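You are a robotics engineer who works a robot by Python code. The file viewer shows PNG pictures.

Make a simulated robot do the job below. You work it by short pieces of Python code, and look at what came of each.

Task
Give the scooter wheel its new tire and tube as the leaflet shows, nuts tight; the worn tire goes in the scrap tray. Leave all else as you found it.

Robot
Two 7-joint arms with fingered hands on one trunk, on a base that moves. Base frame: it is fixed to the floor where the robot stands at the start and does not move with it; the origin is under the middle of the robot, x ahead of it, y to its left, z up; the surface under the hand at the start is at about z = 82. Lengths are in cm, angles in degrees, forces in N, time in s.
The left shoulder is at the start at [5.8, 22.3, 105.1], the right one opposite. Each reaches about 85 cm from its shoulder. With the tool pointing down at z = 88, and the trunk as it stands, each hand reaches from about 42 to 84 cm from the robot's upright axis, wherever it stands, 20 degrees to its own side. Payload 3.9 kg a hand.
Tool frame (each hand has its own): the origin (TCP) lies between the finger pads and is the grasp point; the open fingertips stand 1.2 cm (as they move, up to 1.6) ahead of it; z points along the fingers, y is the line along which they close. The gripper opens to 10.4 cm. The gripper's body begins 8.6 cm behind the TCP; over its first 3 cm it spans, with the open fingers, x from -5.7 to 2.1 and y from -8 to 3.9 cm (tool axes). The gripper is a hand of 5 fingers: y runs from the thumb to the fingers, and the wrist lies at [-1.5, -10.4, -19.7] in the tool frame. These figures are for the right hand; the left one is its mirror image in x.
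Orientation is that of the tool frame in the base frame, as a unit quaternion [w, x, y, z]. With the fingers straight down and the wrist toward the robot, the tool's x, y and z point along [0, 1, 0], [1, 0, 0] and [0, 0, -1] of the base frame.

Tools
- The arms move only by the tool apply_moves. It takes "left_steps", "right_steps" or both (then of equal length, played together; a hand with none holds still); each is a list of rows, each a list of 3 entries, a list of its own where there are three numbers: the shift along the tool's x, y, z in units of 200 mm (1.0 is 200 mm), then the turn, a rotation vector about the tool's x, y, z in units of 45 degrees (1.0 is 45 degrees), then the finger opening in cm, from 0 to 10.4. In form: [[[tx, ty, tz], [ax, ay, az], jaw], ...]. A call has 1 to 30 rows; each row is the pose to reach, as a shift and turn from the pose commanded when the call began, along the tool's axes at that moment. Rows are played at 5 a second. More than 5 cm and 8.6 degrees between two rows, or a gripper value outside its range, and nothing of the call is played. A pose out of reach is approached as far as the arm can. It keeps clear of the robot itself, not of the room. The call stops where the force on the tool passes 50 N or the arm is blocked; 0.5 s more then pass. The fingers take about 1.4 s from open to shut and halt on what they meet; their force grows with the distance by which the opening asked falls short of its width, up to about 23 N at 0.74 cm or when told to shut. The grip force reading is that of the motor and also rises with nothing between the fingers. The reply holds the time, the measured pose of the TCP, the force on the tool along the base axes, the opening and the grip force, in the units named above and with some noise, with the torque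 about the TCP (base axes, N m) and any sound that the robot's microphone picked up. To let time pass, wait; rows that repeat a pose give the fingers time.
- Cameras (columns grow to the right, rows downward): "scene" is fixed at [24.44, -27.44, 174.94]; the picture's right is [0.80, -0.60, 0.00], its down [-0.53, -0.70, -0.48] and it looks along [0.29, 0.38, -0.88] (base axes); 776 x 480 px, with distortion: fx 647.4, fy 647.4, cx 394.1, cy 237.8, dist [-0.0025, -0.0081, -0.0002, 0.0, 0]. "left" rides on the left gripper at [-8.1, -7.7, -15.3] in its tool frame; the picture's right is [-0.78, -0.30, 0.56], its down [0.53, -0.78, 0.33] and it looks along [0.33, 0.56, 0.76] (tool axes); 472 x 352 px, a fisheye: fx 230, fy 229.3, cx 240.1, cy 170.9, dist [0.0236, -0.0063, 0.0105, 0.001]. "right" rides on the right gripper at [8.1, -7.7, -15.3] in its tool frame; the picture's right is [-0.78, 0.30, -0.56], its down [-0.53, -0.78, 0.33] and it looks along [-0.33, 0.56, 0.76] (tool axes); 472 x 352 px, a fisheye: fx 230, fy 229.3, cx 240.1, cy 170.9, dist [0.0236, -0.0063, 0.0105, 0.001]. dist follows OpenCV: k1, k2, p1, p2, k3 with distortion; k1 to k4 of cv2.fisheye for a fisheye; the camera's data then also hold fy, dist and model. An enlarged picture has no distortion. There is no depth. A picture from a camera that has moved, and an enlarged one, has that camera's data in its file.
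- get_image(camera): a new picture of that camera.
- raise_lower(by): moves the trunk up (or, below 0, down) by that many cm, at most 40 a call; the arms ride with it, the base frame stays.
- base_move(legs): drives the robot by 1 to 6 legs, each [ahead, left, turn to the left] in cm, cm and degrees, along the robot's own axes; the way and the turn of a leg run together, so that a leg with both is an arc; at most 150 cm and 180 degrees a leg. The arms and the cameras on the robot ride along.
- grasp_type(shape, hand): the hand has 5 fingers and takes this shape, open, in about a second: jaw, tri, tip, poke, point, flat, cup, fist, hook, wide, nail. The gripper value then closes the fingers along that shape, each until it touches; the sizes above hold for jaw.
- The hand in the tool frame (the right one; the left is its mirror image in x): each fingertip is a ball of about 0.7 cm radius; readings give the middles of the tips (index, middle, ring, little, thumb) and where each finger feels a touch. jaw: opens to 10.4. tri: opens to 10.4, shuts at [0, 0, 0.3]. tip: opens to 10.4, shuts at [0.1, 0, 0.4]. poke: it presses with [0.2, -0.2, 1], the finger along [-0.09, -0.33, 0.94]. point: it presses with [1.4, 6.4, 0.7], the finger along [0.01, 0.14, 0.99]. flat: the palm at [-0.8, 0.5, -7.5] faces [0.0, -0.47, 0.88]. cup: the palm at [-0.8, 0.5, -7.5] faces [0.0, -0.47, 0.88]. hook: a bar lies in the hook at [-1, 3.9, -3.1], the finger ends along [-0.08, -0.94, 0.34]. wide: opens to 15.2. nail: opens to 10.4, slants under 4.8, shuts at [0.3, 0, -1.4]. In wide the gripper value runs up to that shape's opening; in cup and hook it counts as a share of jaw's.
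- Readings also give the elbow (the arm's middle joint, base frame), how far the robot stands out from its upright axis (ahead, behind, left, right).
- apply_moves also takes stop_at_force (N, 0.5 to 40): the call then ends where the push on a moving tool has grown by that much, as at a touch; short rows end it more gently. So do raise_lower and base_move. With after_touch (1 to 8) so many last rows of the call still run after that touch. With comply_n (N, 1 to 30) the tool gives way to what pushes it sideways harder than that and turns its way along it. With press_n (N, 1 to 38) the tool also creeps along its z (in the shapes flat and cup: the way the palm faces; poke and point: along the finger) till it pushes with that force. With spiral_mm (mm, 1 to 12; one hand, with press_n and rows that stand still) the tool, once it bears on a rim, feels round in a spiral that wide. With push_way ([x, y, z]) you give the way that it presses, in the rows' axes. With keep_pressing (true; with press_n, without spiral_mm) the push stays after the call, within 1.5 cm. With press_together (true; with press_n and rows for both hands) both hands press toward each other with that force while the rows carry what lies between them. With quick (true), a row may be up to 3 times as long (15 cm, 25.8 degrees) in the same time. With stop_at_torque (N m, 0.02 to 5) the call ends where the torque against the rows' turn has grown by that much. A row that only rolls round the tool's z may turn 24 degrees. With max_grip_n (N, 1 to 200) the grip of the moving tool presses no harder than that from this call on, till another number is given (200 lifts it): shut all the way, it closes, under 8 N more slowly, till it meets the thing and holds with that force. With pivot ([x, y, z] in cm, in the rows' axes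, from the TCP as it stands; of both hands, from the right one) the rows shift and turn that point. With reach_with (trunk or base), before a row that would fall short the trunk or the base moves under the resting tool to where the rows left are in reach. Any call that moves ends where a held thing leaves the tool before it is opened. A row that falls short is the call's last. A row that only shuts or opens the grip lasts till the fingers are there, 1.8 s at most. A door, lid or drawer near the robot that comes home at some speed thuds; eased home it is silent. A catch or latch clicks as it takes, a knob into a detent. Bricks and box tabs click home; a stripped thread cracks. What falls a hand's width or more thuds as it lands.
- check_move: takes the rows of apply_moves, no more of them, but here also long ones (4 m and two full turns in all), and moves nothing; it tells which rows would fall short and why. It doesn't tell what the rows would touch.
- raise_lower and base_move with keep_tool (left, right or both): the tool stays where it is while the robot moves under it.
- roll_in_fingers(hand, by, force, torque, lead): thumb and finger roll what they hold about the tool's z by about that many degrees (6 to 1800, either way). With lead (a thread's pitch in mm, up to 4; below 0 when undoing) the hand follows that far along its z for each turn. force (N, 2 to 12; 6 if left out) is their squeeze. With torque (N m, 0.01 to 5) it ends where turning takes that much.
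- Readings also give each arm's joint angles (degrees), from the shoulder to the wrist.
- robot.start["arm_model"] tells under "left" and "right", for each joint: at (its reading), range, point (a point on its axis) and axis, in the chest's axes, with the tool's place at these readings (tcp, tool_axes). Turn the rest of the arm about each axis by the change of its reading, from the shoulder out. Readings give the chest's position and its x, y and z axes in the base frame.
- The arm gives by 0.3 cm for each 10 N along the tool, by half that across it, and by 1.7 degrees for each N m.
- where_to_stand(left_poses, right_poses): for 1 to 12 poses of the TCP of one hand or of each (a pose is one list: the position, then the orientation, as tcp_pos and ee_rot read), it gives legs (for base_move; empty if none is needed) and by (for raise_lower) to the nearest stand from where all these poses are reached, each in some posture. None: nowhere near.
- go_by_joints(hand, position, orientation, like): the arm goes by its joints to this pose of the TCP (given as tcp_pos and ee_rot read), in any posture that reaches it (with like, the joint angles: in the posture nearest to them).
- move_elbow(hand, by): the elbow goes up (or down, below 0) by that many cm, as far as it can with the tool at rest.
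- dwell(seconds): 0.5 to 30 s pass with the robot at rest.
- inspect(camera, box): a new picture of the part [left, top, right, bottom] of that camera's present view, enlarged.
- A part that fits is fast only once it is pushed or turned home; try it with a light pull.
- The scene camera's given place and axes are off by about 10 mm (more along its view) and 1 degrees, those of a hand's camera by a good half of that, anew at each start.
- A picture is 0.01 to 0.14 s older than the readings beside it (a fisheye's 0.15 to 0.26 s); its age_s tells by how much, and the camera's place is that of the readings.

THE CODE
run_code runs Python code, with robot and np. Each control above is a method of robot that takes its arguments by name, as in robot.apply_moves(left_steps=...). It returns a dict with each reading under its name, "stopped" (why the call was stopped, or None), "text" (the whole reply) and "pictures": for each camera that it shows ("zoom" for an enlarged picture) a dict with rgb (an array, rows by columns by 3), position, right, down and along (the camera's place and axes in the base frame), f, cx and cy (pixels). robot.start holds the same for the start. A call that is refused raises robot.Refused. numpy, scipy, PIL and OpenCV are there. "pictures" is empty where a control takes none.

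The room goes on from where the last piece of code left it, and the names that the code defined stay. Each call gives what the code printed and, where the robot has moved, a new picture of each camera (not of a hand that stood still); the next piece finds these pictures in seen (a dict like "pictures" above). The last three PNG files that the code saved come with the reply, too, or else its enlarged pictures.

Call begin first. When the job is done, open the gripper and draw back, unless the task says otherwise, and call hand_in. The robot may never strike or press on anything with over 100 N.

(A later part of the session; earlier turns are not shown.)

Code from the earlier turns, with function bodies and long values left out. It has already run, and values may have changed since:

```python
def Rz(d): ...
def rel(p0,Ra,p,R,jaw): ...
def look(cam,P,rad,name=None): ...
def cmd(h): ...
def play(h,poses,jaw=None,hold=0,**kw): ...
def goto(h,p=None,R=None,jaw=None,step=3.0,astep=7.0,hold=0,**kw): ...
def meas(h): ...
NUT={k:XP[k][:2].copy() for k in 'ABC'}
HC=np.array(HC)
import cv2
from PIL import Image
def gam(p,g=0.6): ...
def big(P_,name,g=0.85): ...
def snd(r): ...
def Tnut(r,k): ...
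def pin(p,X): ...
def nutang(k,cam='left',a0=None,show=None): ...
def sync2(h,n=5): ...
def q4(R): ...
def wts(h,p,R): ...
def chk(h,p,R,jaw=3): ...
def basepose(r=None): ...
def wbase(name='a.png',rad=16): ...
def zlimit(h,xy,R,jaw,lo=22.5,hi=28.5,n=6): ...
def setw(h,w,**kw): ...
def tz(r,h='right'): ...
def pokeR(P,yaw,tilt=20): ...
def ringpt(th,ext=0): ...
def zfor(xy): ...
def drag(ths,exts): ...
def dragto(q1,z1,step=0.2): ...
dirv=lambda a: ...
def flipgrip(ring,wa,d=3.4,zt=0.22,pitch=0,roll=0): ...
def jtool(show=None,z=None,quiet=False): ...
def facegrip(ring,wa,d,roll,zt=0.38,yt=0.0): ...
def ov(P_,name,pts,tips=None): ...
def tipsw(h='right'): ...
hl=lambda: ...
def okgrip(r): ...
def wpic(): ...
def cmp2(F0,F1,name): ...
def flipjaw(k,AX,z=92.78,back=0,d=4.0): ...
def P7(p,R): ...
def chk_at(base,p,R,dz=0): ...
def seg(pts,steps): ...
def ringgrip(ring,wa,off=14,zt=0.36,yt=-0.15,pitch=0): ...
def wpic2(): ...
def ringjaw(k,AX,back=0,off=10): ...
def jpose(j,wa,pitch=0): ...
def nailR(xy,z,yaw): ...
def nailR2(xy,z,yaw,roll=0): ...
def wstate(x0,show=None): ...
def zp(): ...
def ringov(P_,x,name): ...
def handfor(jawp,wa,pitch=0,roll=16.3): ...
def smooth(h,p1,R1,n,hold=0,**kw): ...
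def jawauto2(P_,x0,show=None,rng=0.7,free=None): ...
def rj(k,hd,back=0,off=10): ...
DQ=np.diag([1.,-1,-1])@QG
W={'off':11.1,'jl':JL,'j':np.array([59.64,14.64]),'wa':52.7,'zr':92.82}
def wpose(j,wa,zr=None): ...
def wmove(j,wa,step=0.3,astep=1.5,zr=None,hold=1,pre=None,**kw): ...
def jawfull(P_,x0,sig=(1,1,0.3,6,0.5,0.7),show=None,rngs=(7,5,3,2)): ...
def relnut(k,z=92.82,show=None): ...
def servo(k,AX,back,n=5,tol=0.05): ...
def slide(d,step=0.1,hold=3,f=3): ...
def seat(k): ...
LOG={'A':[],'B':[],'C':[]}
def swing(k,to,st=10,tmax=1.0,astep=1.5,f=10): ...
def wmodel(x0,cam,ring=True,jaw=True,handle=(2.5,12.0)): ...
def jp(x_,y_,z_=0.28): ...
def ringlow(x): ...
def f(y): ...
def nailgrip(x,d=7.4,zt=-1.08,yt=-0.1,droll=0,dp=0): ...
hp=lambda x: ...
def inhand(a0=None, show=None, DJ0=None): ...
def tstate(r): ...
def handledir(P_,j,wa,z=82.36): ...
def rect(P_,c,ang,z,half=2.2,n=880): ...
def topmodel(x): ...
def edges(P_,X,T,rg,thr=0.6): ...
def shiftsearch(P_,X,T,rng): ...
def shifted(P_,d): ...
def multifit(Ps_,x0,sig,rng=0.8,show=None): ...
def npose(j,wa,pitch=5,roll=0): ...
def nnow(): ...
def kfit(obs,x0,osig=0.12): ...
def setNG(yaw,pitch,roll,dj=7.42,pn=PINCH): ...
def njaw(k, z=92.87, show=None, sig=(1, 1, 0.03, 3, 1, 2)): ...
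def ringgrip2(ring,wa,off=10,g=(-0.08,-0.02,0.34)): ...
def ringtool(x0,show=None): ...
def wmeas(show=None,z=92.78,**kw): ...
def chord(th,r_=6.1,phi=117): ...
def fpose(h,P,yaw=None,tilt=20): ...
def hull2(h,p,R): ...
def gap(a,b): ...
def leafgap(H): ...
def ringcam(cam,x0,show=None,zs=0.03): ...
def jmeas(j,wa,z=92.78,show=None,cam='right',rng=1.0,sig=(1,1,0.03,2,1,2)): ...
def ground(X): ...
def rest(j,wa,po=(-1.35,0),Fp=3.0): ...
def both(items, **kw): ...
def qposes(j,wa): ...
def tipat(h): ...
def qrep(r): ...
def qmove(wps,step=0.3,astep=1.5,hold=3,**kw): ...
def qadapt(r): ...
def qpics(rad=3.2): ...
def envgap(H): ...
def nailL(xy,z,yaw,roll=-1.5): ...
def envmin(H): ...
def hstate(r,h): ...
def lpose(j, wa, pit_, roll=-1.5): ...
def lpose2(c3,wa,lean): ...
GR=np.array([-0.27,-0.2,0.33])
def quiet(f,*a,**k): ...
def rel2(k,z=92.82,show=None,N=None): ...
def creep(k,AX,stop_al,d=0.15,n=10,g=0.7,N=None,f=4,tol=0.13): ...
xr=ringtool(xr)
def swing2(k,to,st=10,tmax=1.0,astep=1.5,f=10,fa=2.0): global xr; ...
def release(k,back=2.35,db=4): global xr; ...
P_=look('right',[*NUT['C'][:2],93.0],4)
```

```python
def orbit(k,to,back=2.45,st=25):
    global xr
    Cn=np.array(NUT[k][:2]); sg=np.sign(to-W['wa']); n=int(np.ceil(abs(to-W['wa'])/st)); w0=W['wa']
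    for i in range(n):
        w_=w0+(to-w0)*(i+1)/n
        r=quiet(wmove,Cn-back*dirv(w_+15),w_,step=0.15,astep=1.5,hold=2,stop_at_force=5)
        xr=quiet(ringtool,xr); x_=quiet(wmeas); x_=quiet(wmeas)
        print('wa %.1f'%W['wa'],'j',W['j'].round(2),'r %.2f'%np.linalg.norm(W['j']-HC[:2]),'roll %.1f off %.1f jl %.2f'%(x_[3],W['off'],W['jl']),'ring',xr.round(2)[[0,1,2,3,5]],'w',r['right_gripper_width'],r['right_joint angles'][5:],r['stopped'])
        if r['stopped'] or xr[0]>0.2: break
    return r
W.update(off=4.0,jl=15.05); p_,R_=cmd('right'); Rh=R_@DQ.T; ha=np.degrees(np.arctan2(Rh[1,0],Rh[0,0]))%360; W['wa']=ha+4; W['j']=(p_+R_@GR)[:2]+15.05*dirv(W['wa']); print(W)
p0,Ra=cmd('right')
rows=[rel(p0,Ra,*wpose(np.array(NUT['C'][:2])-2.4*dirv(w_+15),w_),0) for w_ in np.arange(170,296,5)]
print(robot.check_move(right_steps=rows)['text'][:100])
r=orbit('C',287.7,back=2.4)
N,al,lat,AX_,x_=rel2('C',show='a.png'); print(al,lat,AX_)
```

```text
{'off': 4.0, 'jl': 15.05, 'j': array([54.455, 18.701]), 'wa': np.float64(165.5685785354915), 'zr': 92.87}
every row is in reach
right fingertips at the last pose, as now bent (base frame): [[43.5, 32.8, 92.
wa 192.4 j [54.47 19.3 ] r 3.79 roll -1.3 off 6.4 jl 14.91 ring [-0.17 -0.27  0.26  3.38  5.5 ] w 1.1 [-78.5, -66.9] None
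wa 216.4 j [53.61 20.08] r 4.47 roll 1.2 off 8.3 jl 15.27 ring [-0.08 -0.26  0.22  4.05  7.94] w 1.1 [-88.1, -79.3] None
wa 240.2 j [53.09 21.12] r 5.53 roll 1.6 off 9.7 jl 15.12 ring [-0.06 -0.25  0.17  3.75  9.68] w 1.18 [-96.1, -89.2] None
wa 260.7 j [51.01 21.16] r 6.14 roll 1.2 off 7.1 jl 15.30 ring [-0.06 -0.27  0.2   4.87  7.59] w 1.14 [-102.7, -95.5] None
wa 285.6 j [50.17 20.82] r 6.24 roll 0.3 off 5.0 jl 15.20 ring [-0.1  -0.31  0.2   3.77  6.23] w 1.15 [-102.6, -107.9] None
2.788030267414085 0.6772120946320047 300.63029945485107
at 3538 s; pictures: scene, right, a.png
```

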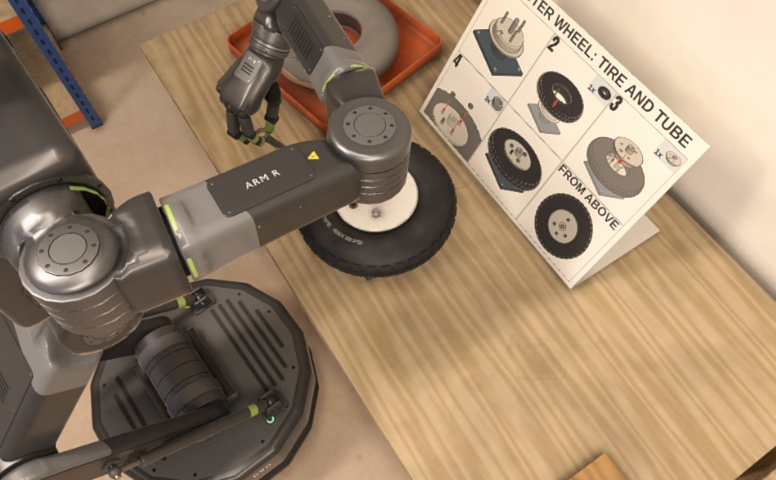

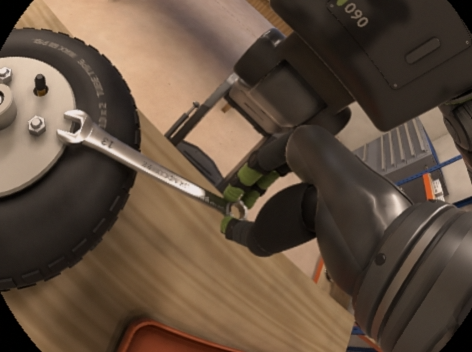

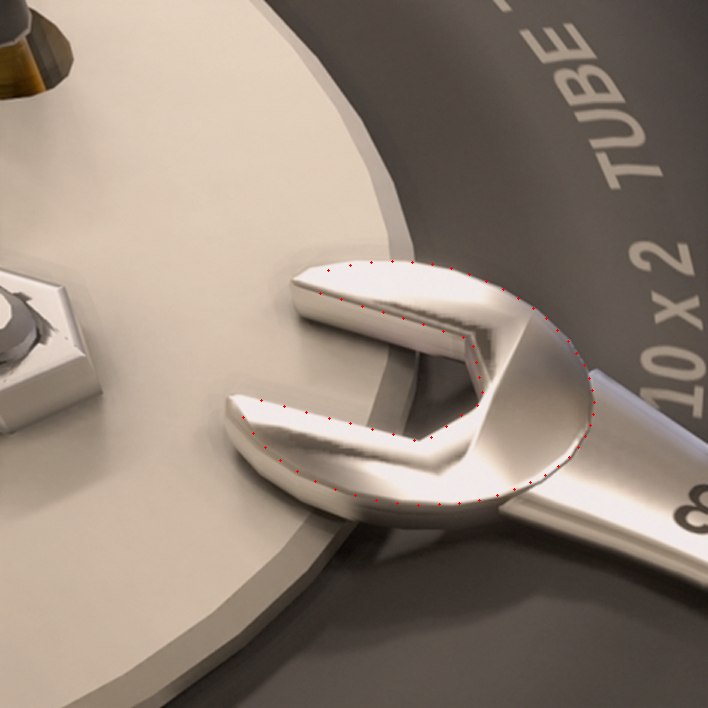

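```python
def creep2(k,AX,stop_al,d=0.2,n=10,g=0.7,N=None,f=4,tol=0.13):
    if N is None:
        an,sh=quiet(nutang,k,'right'); N=np.array(NUT[k][:2])+sh; print('nut %.1f'%an,sh.round(2))
    for i in range(n):
        N,al,lat,AX_,x_=rel2(k,N=N); v=N-W['j']; al=v@dirv(AX); lat=v@dirv(AX+90)
        e=(AX-15-W['wa']-np.degrees(lat/15)+180)%360-180
        print('al %.2f lat %.2f AX %.1f/%.1f roll %.1f off %.1f'%(al,lat,AX_,W['wa']+15,x_[3],W['off']),end=' | ')
        if al<stop_al+0.05 and abs(lat)<tol+0.05: print(); break
        fw=max(0,min(d,al-stop_al)) if (abs(lat)<0.22 or al>2.35) else 0
        p,R=cmd('right'); rg_=p+R@GR; da=np.degrees(g*lat/15); de=float(np.clip(0.5*e,-1,1)) if abs(e)>0.8 else 0
        R1=Rz(da+de)@R; rg1=rg_+np.r_[fw*dirv(AX)-np.radians(de)*15*dirv(AX-15+90),0]
        r=goto('right',rg1-R1@GR,R1,step=0.08,astep=0.6,hold=3,stop_at_force=f)
        if r['stopped']: sync2('right',3)
        W['j']=W['j']+fw*dirv(AX)+0.5*g*lat*dirv(AX+90)
        F=np.array(r.get('right_mean force',r['right_wrist_force'])); print('Fa %.1f Fl %.1f w %.2f'%(-F[:2]@dirv(AX),F[:2]@dirv(AX+90),r['right_gripper_width']),r['stopped'] and 'STOP')
        if r['stopped']: break
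    return N
def pic(k,rad=3.0,name='a.png'): Image.fromarray(gam(look('right',[*NUT[k][:2],93.0],rad),0.85)).save(name)
AX=302.7
N=creep2('C',AX,1.3,n=12); pic('C')
```

```text
nut 1.1 [ 0.15 -0.08]
al 2.81 lat 0.58 AX 300.6/300.6 roll 0.5 off 5.1 | Fa 0.0 Fl -0.4 w 1.18 None
al 2.61 lat 0.38 AX 300.3/301.4 roll 0.8 off 4.3 | Fa 0.3 Fl 0.1 w 1.20 None
al 2.18 lat -0.45 AX 303.9/304.6 roll 0.5 off 6.5 | Fa -0.4 Fl -0.2 w 1.19 None
al 1.93 lat -1.53 AX 308.1/308.8 roll 0.9 off 11.9 | Fa -0.0 Fl 0.1 w 1.19 None
al 2.42 lat -0.19 AX 302.8/303.4 roll -4.7 off 10.6 | Fa 0.1 Fl 0.3 w 1.18 None
al 2.21 lat 1.19 AX 300.2/298.4 roll -5.1 off 6.1 | Fa -0.1 Fl -0.4 w 1.18 None
al 2.29 lat 0.84 AX 297.8/299.6 roll 0.5 off 4.1 | Fa -0.1 Fl -0.0 w 1.22 None
al 1.84 lat -0.35 AX 303.7/304.3 roll 1.3 off 6.6 | Fa 0.0 Fl -0.0 w 1.22 None
al 1.90 lat -0.29 AX 303.6/304.1 roll 1.3 off 7.3 | Fa 0.2 Fl 0.4 w 1.21 None
al 1.85 lat -0.29 AX 303.2/304.1 roll 1.2 off 8.1 | Fa -0.1 Fl -0.1 w 1.21 None
al 1.89 lat -0.08 AX 302.6/303.3 roll 0.8 off 8.1 | Fa 0.0 Fl 0.2 w 1.21 None
al 1.76 lat 0.00 AX 301.8/303.0 roll 0.7 off 7.9 | Fa 0.1 Fl 0.2 w 1.21 None
at 3556 s; pictures: scene, right, a.png
```

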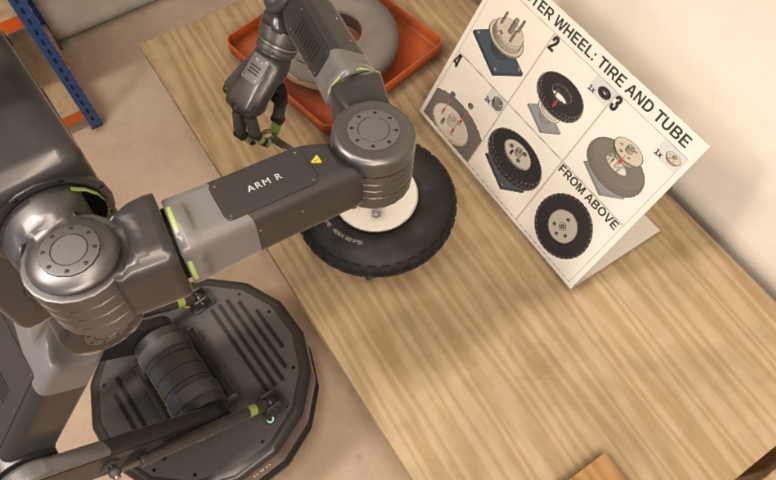

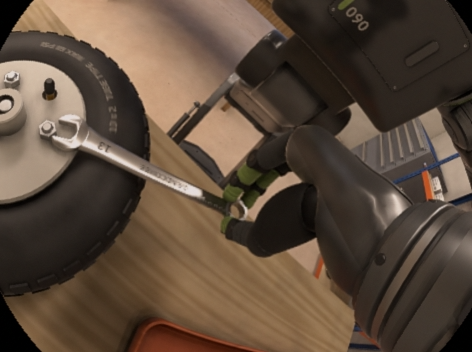

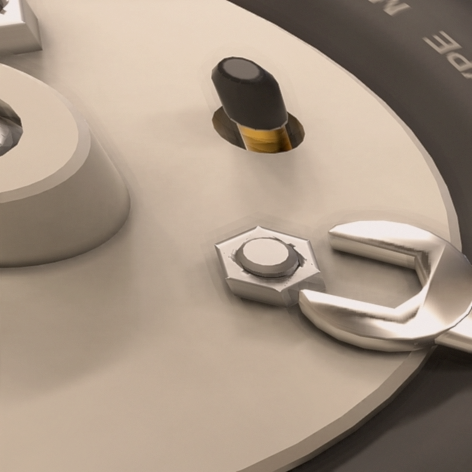

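```python
xr=ringtool(xr)
N=creep2('C',AX,1.25,n=5,g=0.5,N=N); big(look('right',[*NUT['C'][:2],93.0],2.8),'a.png')
```

```text
ring in tool [-0.   -0.35  0.12  2.13 -0.6   7.86] e 0.24 34
al 1.64 lat 0.16 AX 301.2/302.3 roll 0.8 off 7.3 | Fa 3.0 Fl 0.8 w 1.12 None
al 1.51 lat -0.02 AX 301.9/302.9 roll 0.8 off 7.6 | Fa -0.1 Fl 0.3 w 1.12 None
al 1.22 lat -0.18 AX 302.9/303.6 roll 0.5 off 8.3 |
at 3559 s; pictures: scene, right, a.png
```

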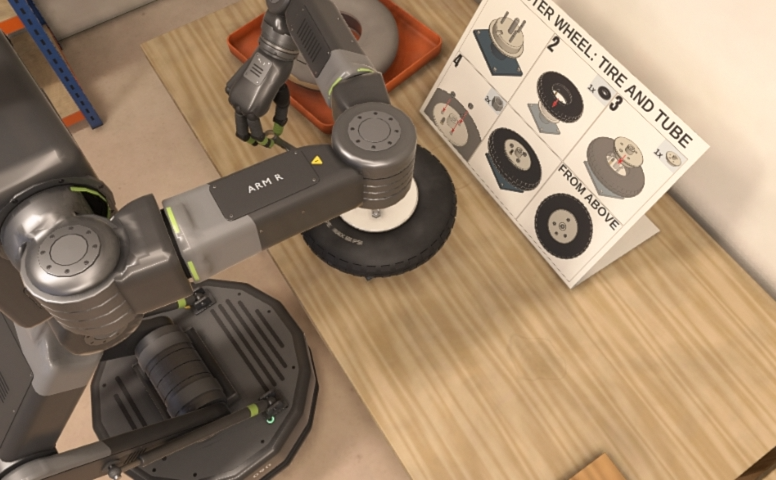

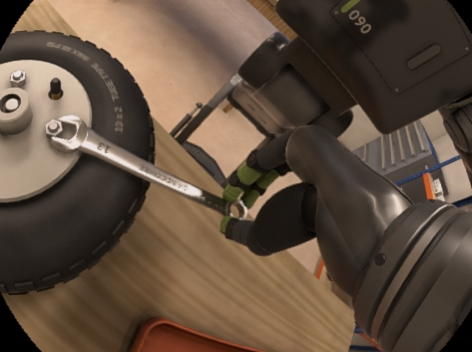

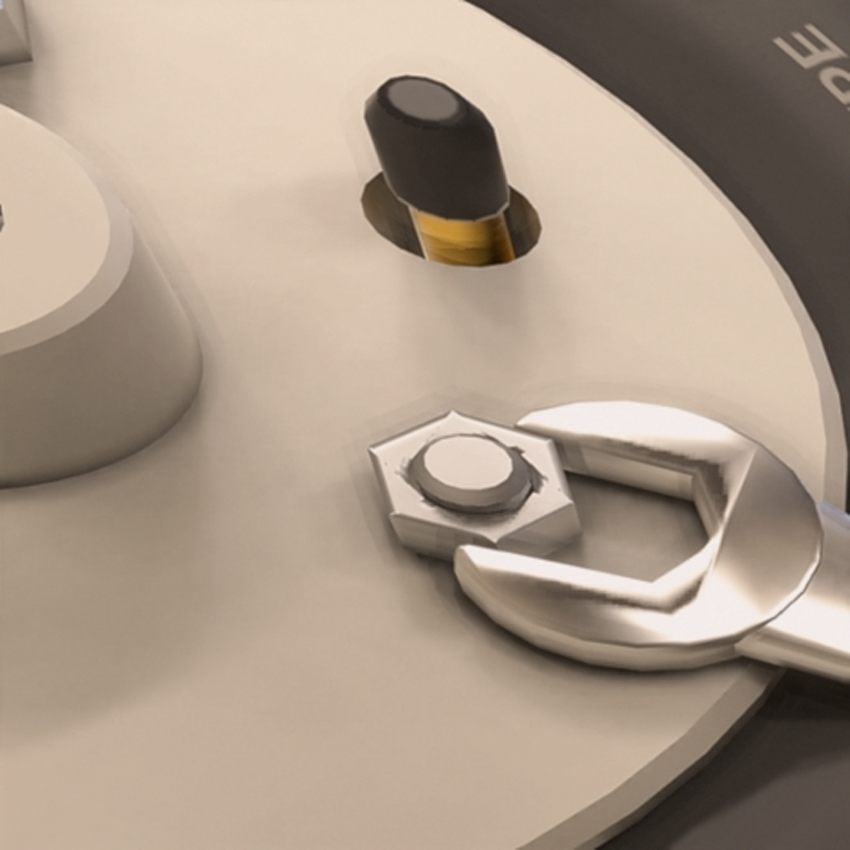

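```python
r=slide(1.45*dirv(AX),f=3.5)
N,al,lat,AX_,x_=rel2('C',N=N); print(al,lat,AX_); xr=ringtool(xr)
if al<0.35:
    seat('C'); r=swing2('C',225,tmax=1.0,f=12)
pic('C')
```

```text
moved [ 0.08 -0.29  0.02] w 1.12 F [0.1, 1.1, -0.4] [[0.59, 0.74, 0.33], [-0.52, 0.88, 0.36], None, None, [0.17, -1.06, 0.37]] stopped in row 6 (right hand): the force on the tool changed by as much as was asked; the commanded pose now lies on the row's line, as far along as the tool got
1.0022861397141545 0.055785295537775476 302.78691039154097
  ring in tool [-0.04 -0.3   0.2   2.78 -0.03  7.88] e 0.06 34
at 3561 s; pictures: scene, a.png
```

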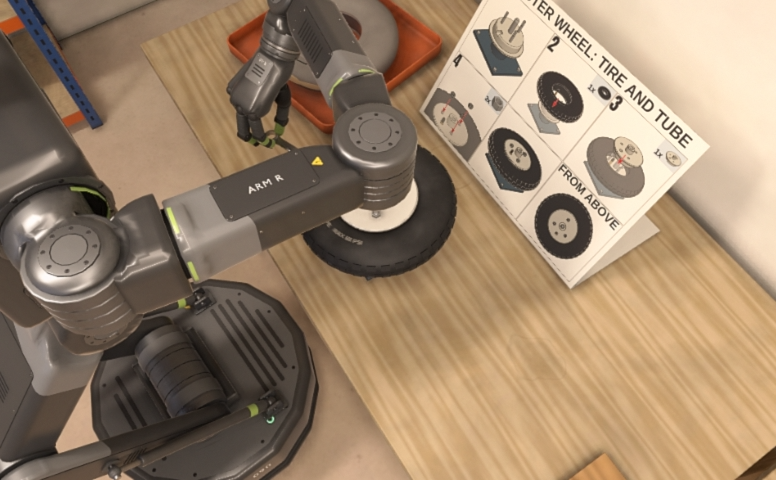

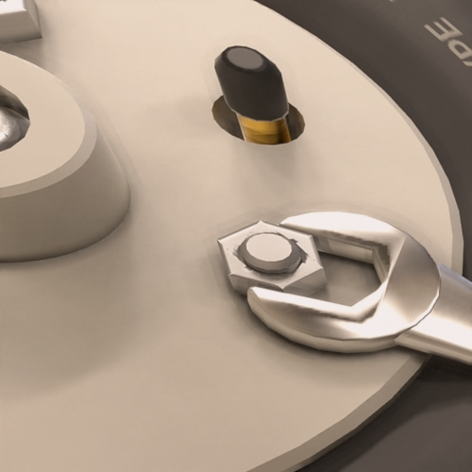

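```python
r=slide(1.2*dirv(AX),f=4.5)
N,al,lat,AX_,x_=rel2('C',N=N); print(al,lat,AX_); xr=ringtool(xr)
if al<0.35:
    seat('C'); r=swing2('C',225,tmax=1.0,f=12)
pic('C')
```

```text
moved [ 0.07 -0.07 -0.01] w 1.12 F [-0.6, 2.3, -1.3] [[0.59, 0.55, 0.43], [-0.58, 0.88, 0.37], None, None, [0.09, -1.16, 0.31]] stopped in row 4 (right hand): the force on the tool changed by as much as was asked; the commanded pose now lies on the row's line, as far along as the tool got
0.9041539630852451 0.0169966279797787 302.91317990955423
  ring in tool [-0.08 -0.28  0.24  3.07  0.29  7.62] e 0.08 33
at 3562 s; pictures: scene, a.png
```

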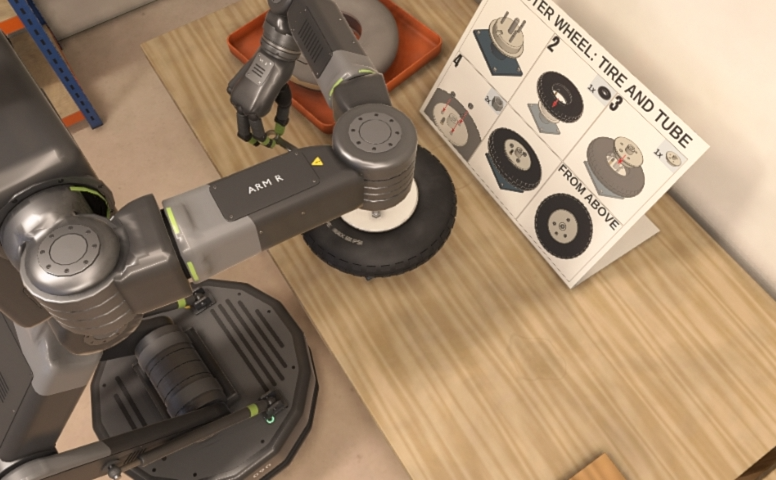

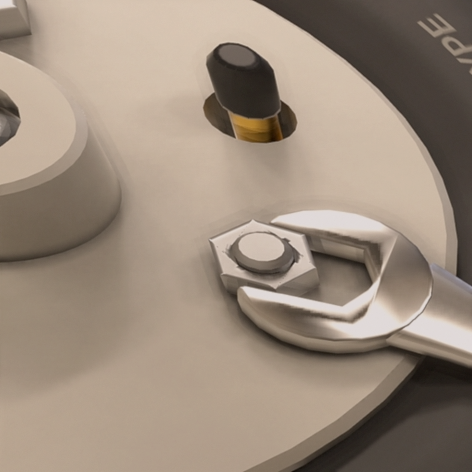

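```python
P_=look('right',[*(np.array(NUT['C'][:2])-0.6*dirv(AX)),93.1],1.7)
# rectify to top view
def topview(P_,c,z,half=1.8,n=720,ang=0):
    s=np.linspace(-half,half,n); X,Y=np.meshgrid(s,-s); ex=dirv(ang); ey=dirv(ang+90)
    pts=np.stack([c[0]+X*ex[0]+Y*ey[0],c[1]+X*ex[1]+Y*ey[1],np.full_like(X,z)],-1); uv=pin(P_,pts).astype(np.float32)
    return cv2.remap(gam(P_,0.85),uv[...,0],uv[...,1],cv2.INTER_CUBIC)
im=topview(P_,N-0.6*dirv(AX),93.1,ang=AX+180)
for yy in (360-130,360+130): cv2.line(im,(0,yy),(719,yy),(255,0,0),1)
Image.fromarray(im).save('a.png'); print(nutang('C','right'))
```

```text
nut C angle 59.2 shift [ 0.08 -0.18] e 0.53 22 score 90
(np.float64(59.18534876048587), array([ 0.078, -0.18 ]))
at 3562 s; pictures: a.png
```

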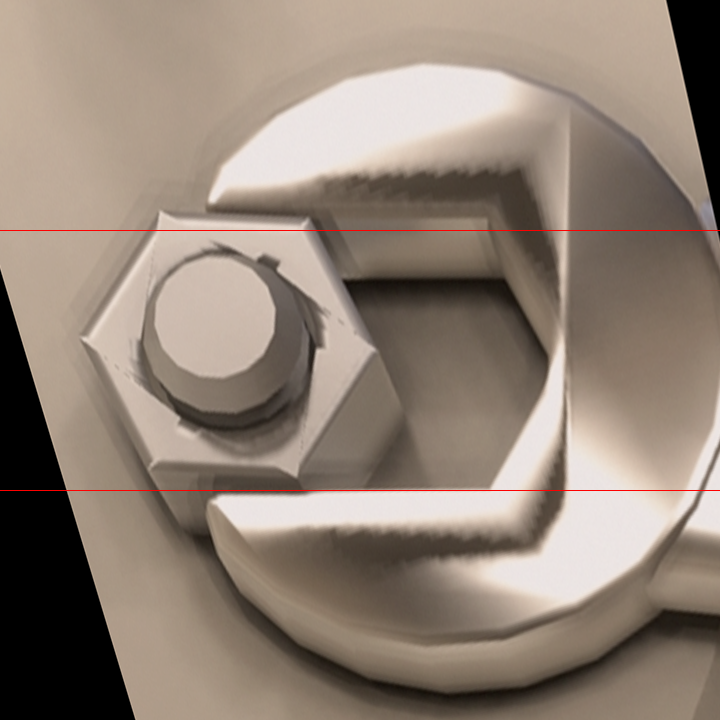

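```python
def pivot(c,da,hold=2,f=6):
    p,R=cmd('right'); c=np.r_[c[:2],0]; n=max(1,int(np.ceil(abs(da)/0.7)))
    r=play('right',[(c+Rz(da*(i+1)/n)@(p-c),Rz(da*(i+1)/n)@R) for i in range(n)],None,hold,stop_at_force=f)
    if r['stopped']: print('STOPPED'); sync2('right',3)
    else: W['wa']+=da
    return r
r=pivot(np.array(NUT['C']),-2.5); print(r['right_mean force']); AX=300.2
r=slide(1.1*dirv(AX),f=4.5)
N,al,lat,AX_,x_=rel2('C',N=N); print(al,lat,AX_); xr=ringtool(xr)
if al<0.35:
    seat('C'); r=swing2('C',225,tmax=1.0,f=12)
pic('C')
```

```text
[0.17, 0.32, -0.25]
  moved [ 0.5  -0.63  0.01] w 1.25 F [-0.67, 4.85, -0.1] [[0.46, 0.74, 0.33], [-0.68, 1.04, 0.34], None, None, [-0.03, -1.07, 0.26]] stopped in row 13 (right hand): the force on the tool changed by as much as was asked; the commanded pose now lies on the row's line, as far along as the tool got
0.16180652425276237 -0.1291660565161789 299.65377290056915
  ring in tool [-0.11 -0.24  0.18  3.3  -0.36  8.66] e 0.26 34
{'off': np.float64(6.928715951021218), 'jl': np.float64(15.142555677215588), 'j': array([52.042, 18.872]), 'wa': np.float64(284.8639127977969), 'zr': 92.87}
wa 275 T 0.31 Ft 1.71 Fa 1.41 Fz -0.56 w 1.26 gf 15.3 ring [-0.11 -0.19  0.22  3.56  8.58] jl 15.14 [-102.1, -106.1] []
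wa 265 T 0.30 Ft 1.99 Fa 3.78 Fz -0.36 w 1.13 gf 15.1 ring [-0.09 -0.14  0.22  3.63  7.88] jl 15.12 [-99.4, -103.1] []
wa 255 T 0.43 Ft 3.09 Fa 3.35 Fz -0.60 w 1.18 gf 15.1 ring [-0.07 -0.14  0.23  3.29  7.25] jl 15.18 [-97.0, -99.2] []
wa 245 T 0.48 Ft 3.19 Fa 1.86 Fz -0.25 w 1.10 gf 15.3 ring [-0.06 -0.22  0.21  2.7   8.17] jl 15.22 [-93.5, -95.6] []
wa 235 T 0.52 Ft 3.64 Fa 2.82 Fz -0.47 w 1.11 gf 14.4 ring [-0.05 -0.21  0.2   3.05  8.18] jl 15.21 [-90.4, -91.1] []
wa 225 T 0.62 Ft 4.09 Fa 1.44 Fz -0.52 w 1.11 gf 15.1 ring [-0.06 -0.18  0.25  3.24  8.21] jl 15.24 [-86.2, -86.6] []
at 3580 s; pictures: scene, right, a.png
```

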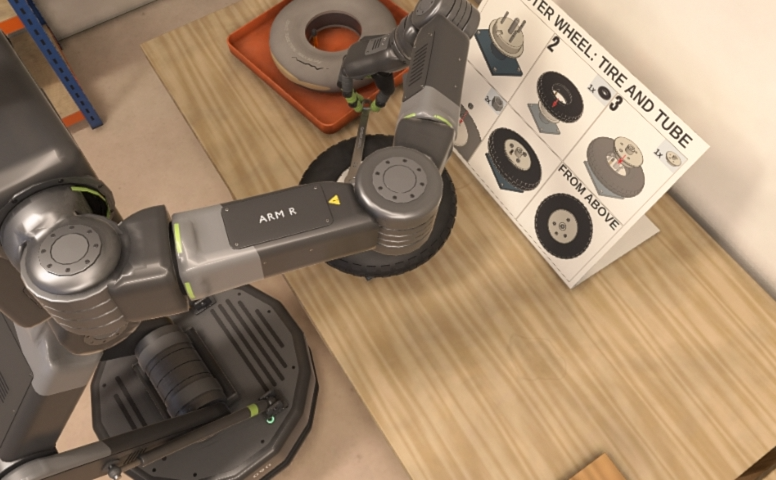

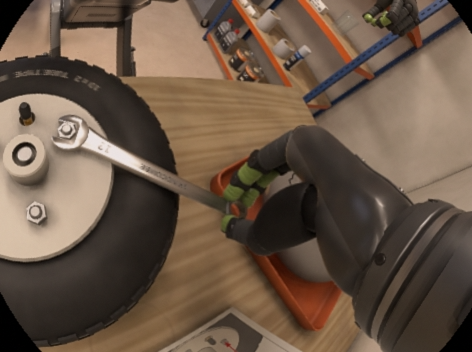

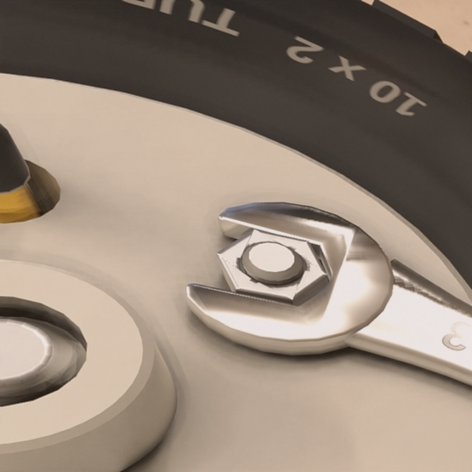

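```python
r=swing2('C',161,st=8,tmax=1.8,f=12,fa=2.5)
pic('C')
```

```text
wa 217 T 0.64 Ft 4.41 Fa 2.59 Fz 0.10 w 1.11 gf 15.4 ring [ 0.01 -0.12  0.21  3.33  9.07] jl 15.22 [-82.9, -82.5] []
wa 209 T 0.72 Ft 4.79 Fa 1.53 Fz -0.37 w 1.09 gf 14.5 ring [-0.04 -0.15  0.23  3.43  8.48] jl 15.22 [-78.6, -78.4] []
wa 201 T 2.22 Ft 14.99 Fa 1.75 Fz 0.11 w 1.15 gf 14.7 ring [-0.01  0.34  0.35  3.52 11.04] jl 15.20 [-74.5, -72.9] []
at 3586 s; pictures: scene, right, a.png
```

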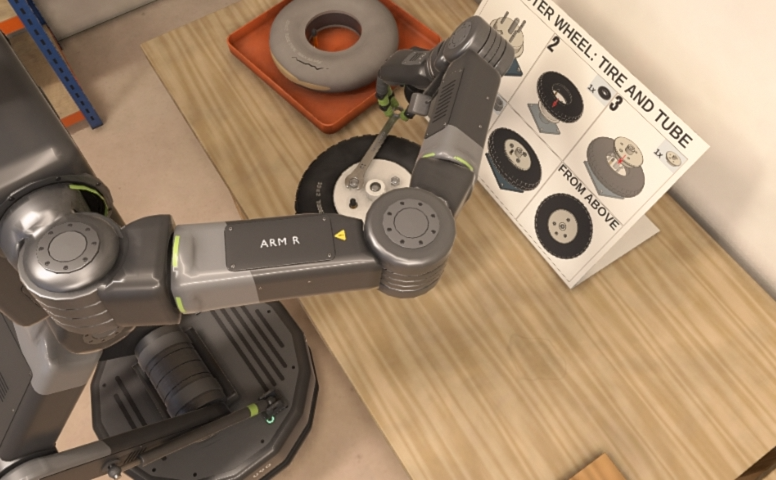

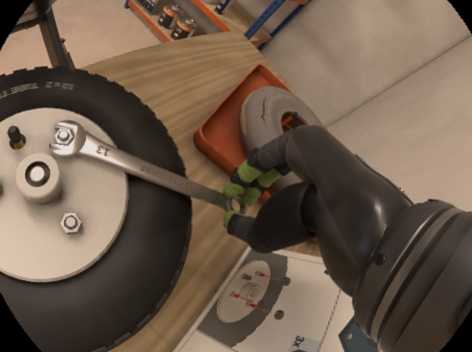

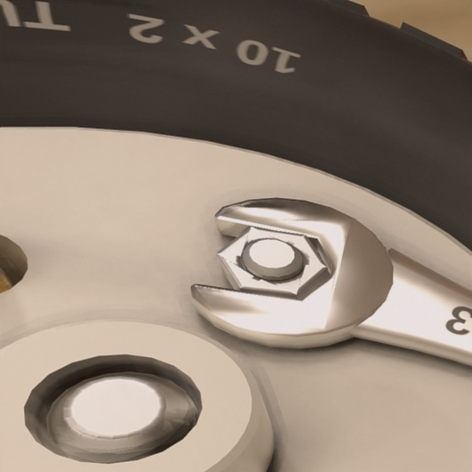

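```python
def tstep(k,da,hold=4):
    global xr
    W['wa']+=da; r=play('right',[wpose(W['j'],W['wa'])],None,hold)
    F=np.array(r['right_mean force']); xr=quiet(ringtool,xr); p=np.array(r['right_tcp_pos']); R=meas('right')[1] if False else cmd('right')[1]
    rg_=p+R@xr[:3]; v=np.array(NUT[k][:2])-rg_[:2]; wt=np.degrees(np.arctan2(v[1],v[0]))%360; Ft=F[:2]@dirv(W['wa']-90)
    print('wa %.1f true %.1f T %.2f (Ft*L %.2f) Fa %.1f ring'%(W['wa'],wt,Tnut(r,k),Ft*.151,-F[:2]@dirv(W['wa'])),xr.round(2)[[0,1,2,5]],r['right_gripper_width'],snd(r)); return Ft*.151,r
T,r=tstep('C',0)
for i in range(10):
    T,r=tstep('C',0.6)
    if T<0.08: break
print(nutang('C','right')); pic('C')
```

```text
wa 201.0 true 205.9 T 2.32 (Ft*L 2.34) Fa 2.4 ring [-0.    0.32  0.39 10.76] 1.12 []
wa 201.6 true 205.9 T 2.21 (Ft*L 2.22) Fa 2.6 ring [ 0.01  0.28  0.37 10.96] 1.12 []
wa 202.2 true 205.6 T 1.86 (Ft*L 1.91) Fa 3.0 ring [ 0.01  0.24  0.41 10.24] 1.13 []
wa 202.8 true 205.6 T 1.68 (Ft*L 1.78) Fa 2.8 ring [ 0.02  0.17  0.35 10.24] 1.13 []
wa 203.4 true 206.4 T 1.47 (Ft*L 1.52) Fa 2.6 ring [0.03 0.1  0.34 8.74] 1.14 []
wa 204.0 true 206.1 T 1.24 (Ft*L 1.28) Fa 2.0 ring [-0.    0.06  0.37  8.26] 1.13 []
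wa 204.6 true 206.3 T 1.11 (Ft*L 1.17) Fa 3.2 ring [0.01 0.04 0.35 8.88] 1.19 []
wa 205.2 true 206.4 T 0.84 (Ft*L 0.92) Fa 3.1 ring [0.02 0.   0.33 8.65] 1.25 []
wa 205.8 true 206.7 T 0.56 (Ft*L 0.66) Fa 2.9 ring [ 0.03 -0.04  0.29  7.94] 1.25 []
wa 206.4 true 206.8 T 0.31 (Ft*L 0.43) Fa 3.5 ring [ 0.02 -0.06  0.29  7.61] 1.26 []
wa 207.0 true 207.1 T 0.20 (Ft*L 0.31) Fa 3.7 ring [ 0.02 -0.09  0.29  7.34] 1.28 []
nut C angle 39.7 shift [ 0.33 -0.03] e 0.69 21 score 89
(np.float64(39.66042657793353), array([ 0.326, -0.029]))
at 3599 s; pictures: scene, right, a.png
```

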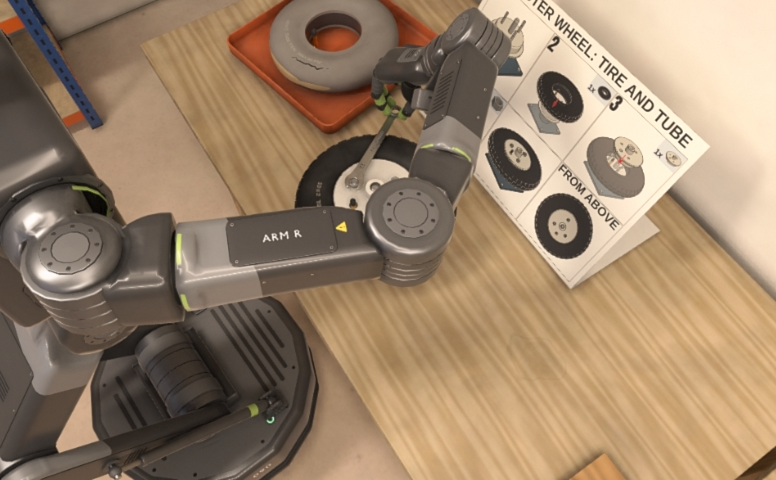

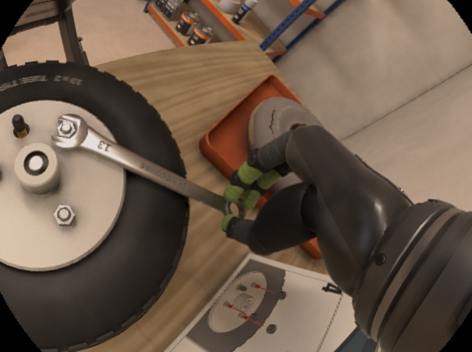

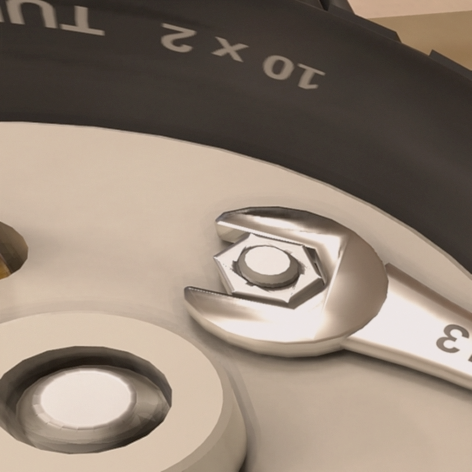

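```python
an=release('C',back=2.45,db=3.5)
An=np.array(NUT['A'][:2]); print(nutang('A','right'))
for j_,w_ in (([55.6,19.9],212),([57.5,18.5],213),(An-2.6*dirv(228.5),213.5)):
    r=quiet(wmove,j_,w_,step=0.15,astep=1.0,hold=2,stop_at_force=5)
    xr=quiet(ringtool,xr); x_=quiet(wmeas); x_=quiet(wmeas)
    print('wa %.1f'%W['wa'],'j',W['j'].round(2),'r %.2f'%np.linalg.norm(W['j']-HC[:2]),'roll %.1f off %.1f jl %.2f'%(x_[3],W['off'],W['jl']),'ring',xr.round(2)[[0,1,2,3,5]],'w',r['right_gripper_width'],r['stopped'])
    if r['stopped'] or xr[0]>0.2: break
pic('A',4)
```

```text
w 1.05 gf 15.1 F [2.28, 1.67, 0.23] [[0.53, 0.69, 0.43], [-0.57, 0.83, 0.63], None, None, [0.05, -0.99, 0.33]] J [123.2, -79.9, -78.5] []
  moved [1.72 1.75 0.  ] w 1.11 F [-0.12, 0.01, -0.03] [[0.62, 0.71, 0.31], [-0.59, 0.88, 0.42], None, None, [-0.02, -1.03, 0.31]] None
  ring in tool [ 0.01 -0.18  0.35  1.1  -1.09 12.3 ] e 0.24 29
nut C angle 53.8 shift [ 0.11 -0.12] e 0.78 23 score 89
al 2.15 lat -0.97 AX 225.2 {'off': np.float64(11.366210504787034), 'jl': np.float64(15.287232855983097), 'j': array([54.353, 19.596]), 'wa': np.float64(214.9374945537657), 'zr': 92.87}
nut A angle 54.7 shift [ 0.03 -0.09] e 0.85 20 score 88
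(np.float64(54.73659348662646), array([ 0.03 , -0.092]))
wa 211.0 j [55.54 20.18] r 4.96 roll -2.7 off 10.3 jl 15.19 ring [ 0.06 -0.22  0.32  1.79 11.15] w 1.02 None
wa 211.4 j [57.23 18.83] r 4.85 roll -2.1 off 8.8 jl 15.25 ring [ 0.11 -0.2   0.29  2.57  8.67] w 1.02 None
wa 212.9 j [58.85 17.39] r 5.54 roll -0.6 off 8.2 jl 15.26 ring [ 0.11 -0.22  0.25  2.72  7.39] w 1.08 None
at 3616 s; pictures: scene, right, a.png
```

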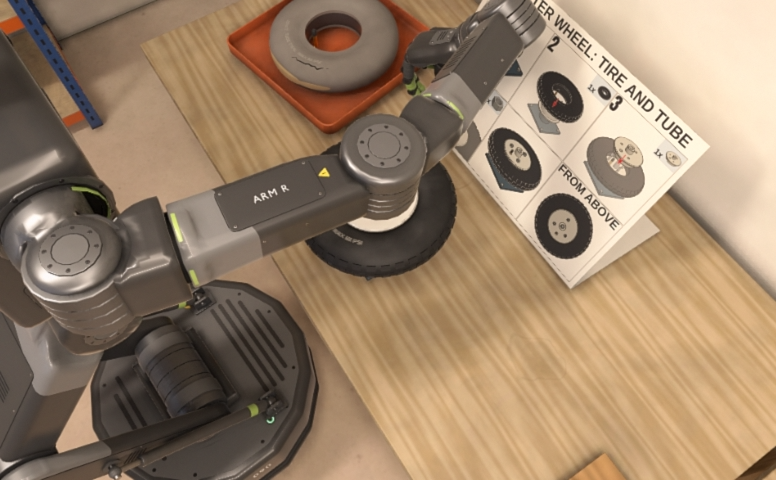

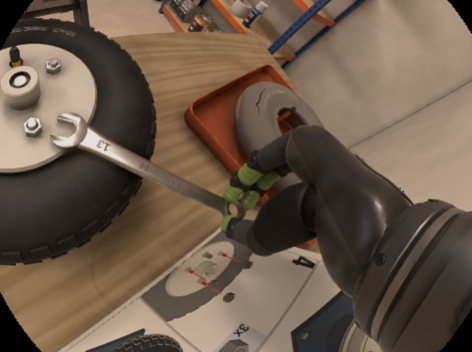

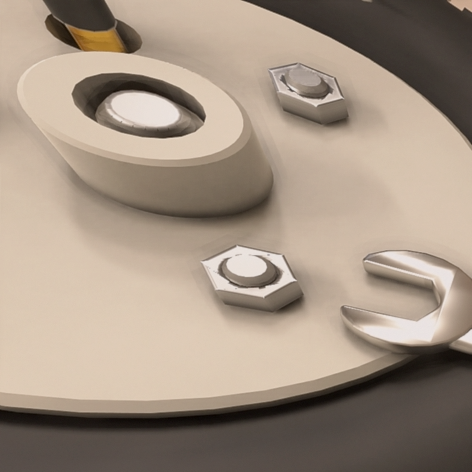

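```python
def path(pts,step=0.15,astep=1.5):
    global xr
    for j_,w_ in pts:
        r=quiet(wmove,j_,w_,step=step,astep=astep,hold=2,stop_at_force=5)
        xr=quiet(ringtool,xr); x_=quiet(wmeas); x_=quiet(wmeas)
        com=W['j']-7.5*dirv(W['wa'])
        print('wa %.1f'%W['wa'],'j',W['j'].round(2),'r %.2f com %.1f'%(np.linalg.norm(W['j']-HC[:2]),np.linalg.norm(com-HC[:2])),'roll %.1f off %.1f jl %.2f'%(x_[3],W['off'],W['jl']),'ring',xr.round(2)[[0,1,2,3,5]],'w',r['right_gripper_width'],r['stopped'])
        if r['stopped']: break
    return r
r=path([([58.3,18.1],180),([57.7,18.5],150),([54.7,20.1],148)])
def tv(k,ang=0,half=1.3,n=360,cam='right'):
    P_=look(cam,[*NUT[k][:2],93.1],1.8); return topview(P_,NUT[k],93.13,half=half,n=n,ang=ang)
Image.fromarray(np.hstack([tv('A'),tv('B'),tv('C')])).save('a.png')
for k in 'ABC': nutang(k,'right')
```

```text
wa 181.2 j [58.44 17.78] r 5.29 com 12.5 roll -3.3 off 9.4 jl 15.12 ring [ 0.12 -0.26  0.2   1.99  8.21] w 1.0 None
wa 148.0 j [57.81 19.04] r 5.43 com 10.6 roll -1.6 off 7.5 jl 15.30 ring [ 0.11 -0.16  0.34  3.16  8.43] w 1.0 None
wa 147.9 j [54.85 20.03] r 4.59 com 7.6 roll -0.8 off 7.4 jl 15.14 ring [ 0.   -0.14  0.34  2.1   7.87] w 0.8 None
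nut A angle 51.7 shift [-0.05 -0.03] e 0.55 34 score 88
nut B angle 56.1 shift [-0. -0.] e 0.56 30 score 88
nut C angle 48.8 shift [-0.03 -0.06] e 0.17 25 score 88
at 3631 s; pictures: scene, right, a.png
```

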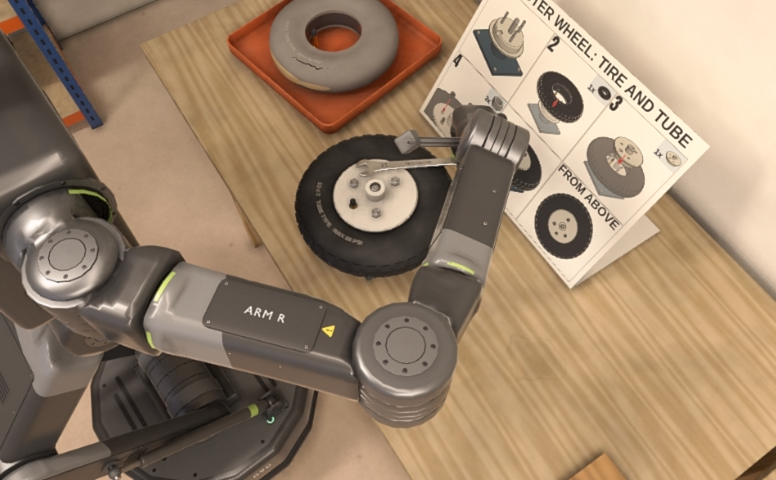

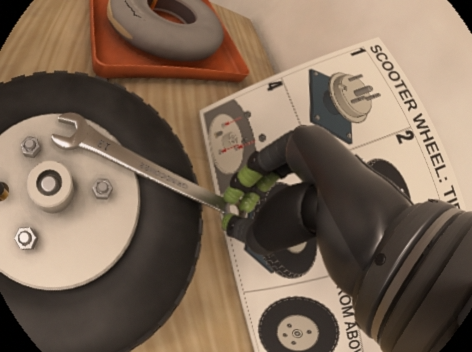

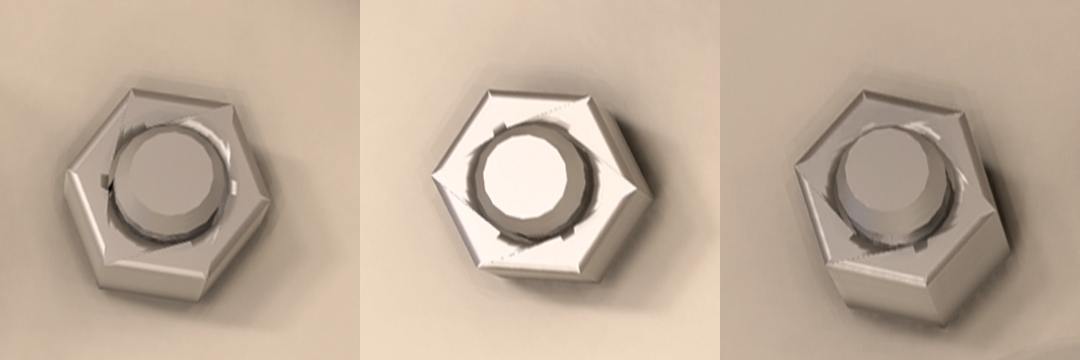

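```python
p,R=cmd('right'); print(p+R@GR, r['right_fingertips'])
r=goto('right',p-[0,0,0.15],R,step=0.1,hold=1)
r=goto('right',jaw=2.9,hold=4); tstate(r); print(r['right_fingertips'],snd(r))
xr=ringtool([0.0,-0.1,0.25,2.8,0,8],show='b.png'); x_=wmeas('a.png')
```

```text
[67.673 11.994 92.87 ] [[0.77, 0.78, 0.3], [-0.88, 1.03, 0.46], [-2.47, -0.43, -6.65], [-3.67, -0.46, -7.13], [-0.1, -1.36, 0.33]]
w 2.87 gf 0.0 None [0.22, 0.01, 0.37] None
[[0.88, 2.23, 0.41], [-0.96, 2.17, 0.37], [-2.49, -0.62, -5.55], [-3.65, -0.87, -6.23], [-0.08, -2.29, 0.32]] []
  ring in tool [ 0.04 -0.04  0.13  3.26 -0.04  9.35] e 0.16 35
multi [ 54.71  19.68  92.78  -0.59   0.01 149.68] ['e 0.50 n 61']
   wa 149.3 off 8.81 jl 15.07 r 4.22
at 3634 s; pictures: scene, right, b.png, a.png
```

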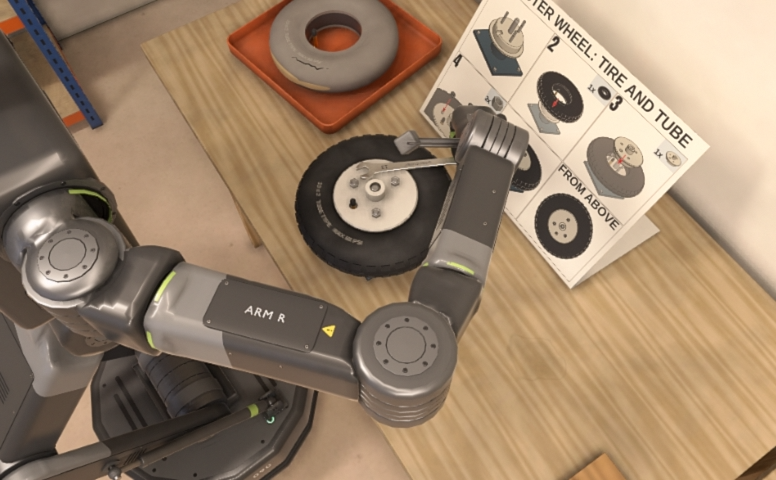

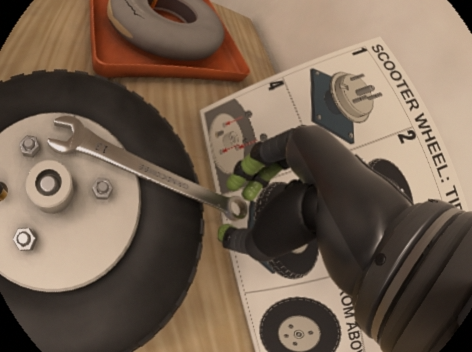

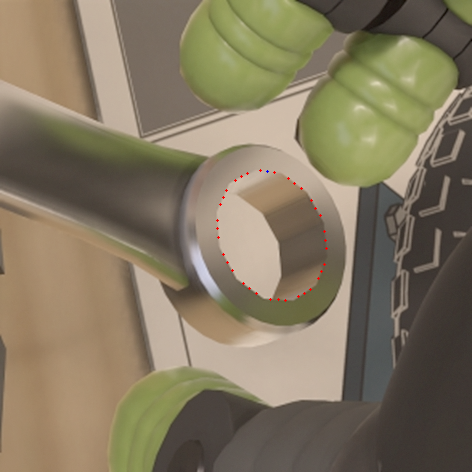

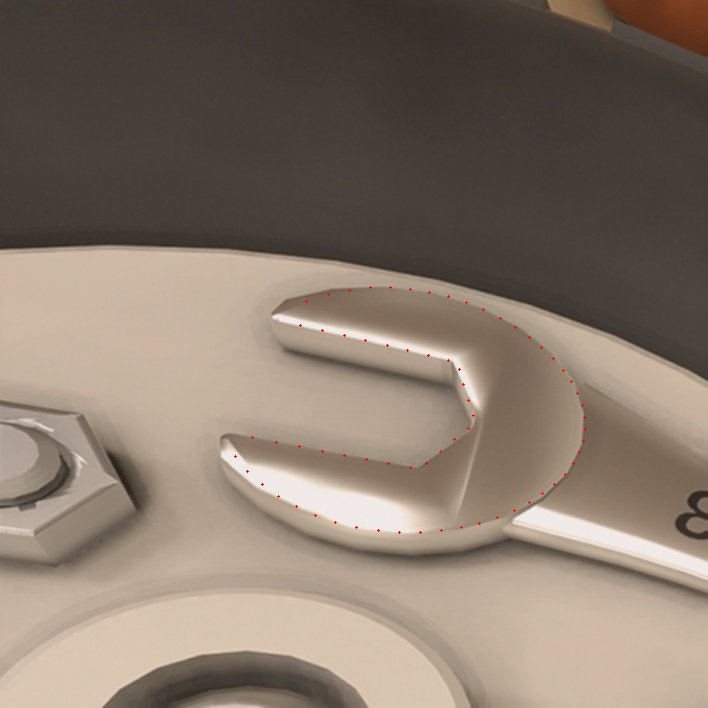

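```python
def reclose(target=(-0.27,0.10),zc=93.02):
    global xr
    for i in range(2):
        x_=quiet(ringtool,[xr[0],xr[1],0.19,2.8,0,xr[5]]); s=(0.19-x_[2])/0.81; xx=x_[0]-0.43*s; yy=x_[1]+0.41*s
        p,R=cmd('right'); p1=p+R@[xx-target[0],yy-target[1],0]; p1[2]=zc; print('ring',round(xx,2),round(yy,2),'yaw %.1f'%x_[5])
        r=goto('right',p1,R,step=0.1,hold=2); xr=np.r_[target,0.19,2.8,0,x_[5]]
    r=goto('right',jaw=0,hold=4,max_grip_n=7); tstate(r)
    r=goto('right',jaw=0,hold=3,max_grip_n=15); tstate(r)
    xr=ringtool([-0.2,-0.3,0.2,2.8,0,5]); x_=wmeas(); x_=wmeas(); return r
r=reclose(); pic('A',5)
```

```text
ring 0.01 -0.01 yaw 9.5
ring -0.23 0.12 yaw 9.4
w 1.09 gf 7.2 [[0.76, 0.45, 0.42], [-0.93, 0.93, 0.39], None, None, [-0.11, -1.08, 0.31]] [-0.03, -0.06, 0.0] None
w 0.99 gf 15.0 [[0.81, 0.48, 0.4], [-0.84, 0.87, 0.29], None, None, [-0.08, -1.1, 0.34]] [-0.04, -0.12, 0.14] None
  ring in tool [-0.39 -0.19  0.04  2.55  0.39  5.88] e 0.20 36
multi [ 54.9   19.94  92.78  -0.81  -0.14 147.36] ['e 0.51 n 57']
   wa 147.9 off 7.37 jl 14.71 r 4.52
multi [ 54.91  19.94  92.78  -0.86  -0.04 147.2 ] ['e 0.52 n 59']
   wa 147.9 off 7.37 jl 14.70 r 4.52
at 3639 s; pictures: scene, right, a.png
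```

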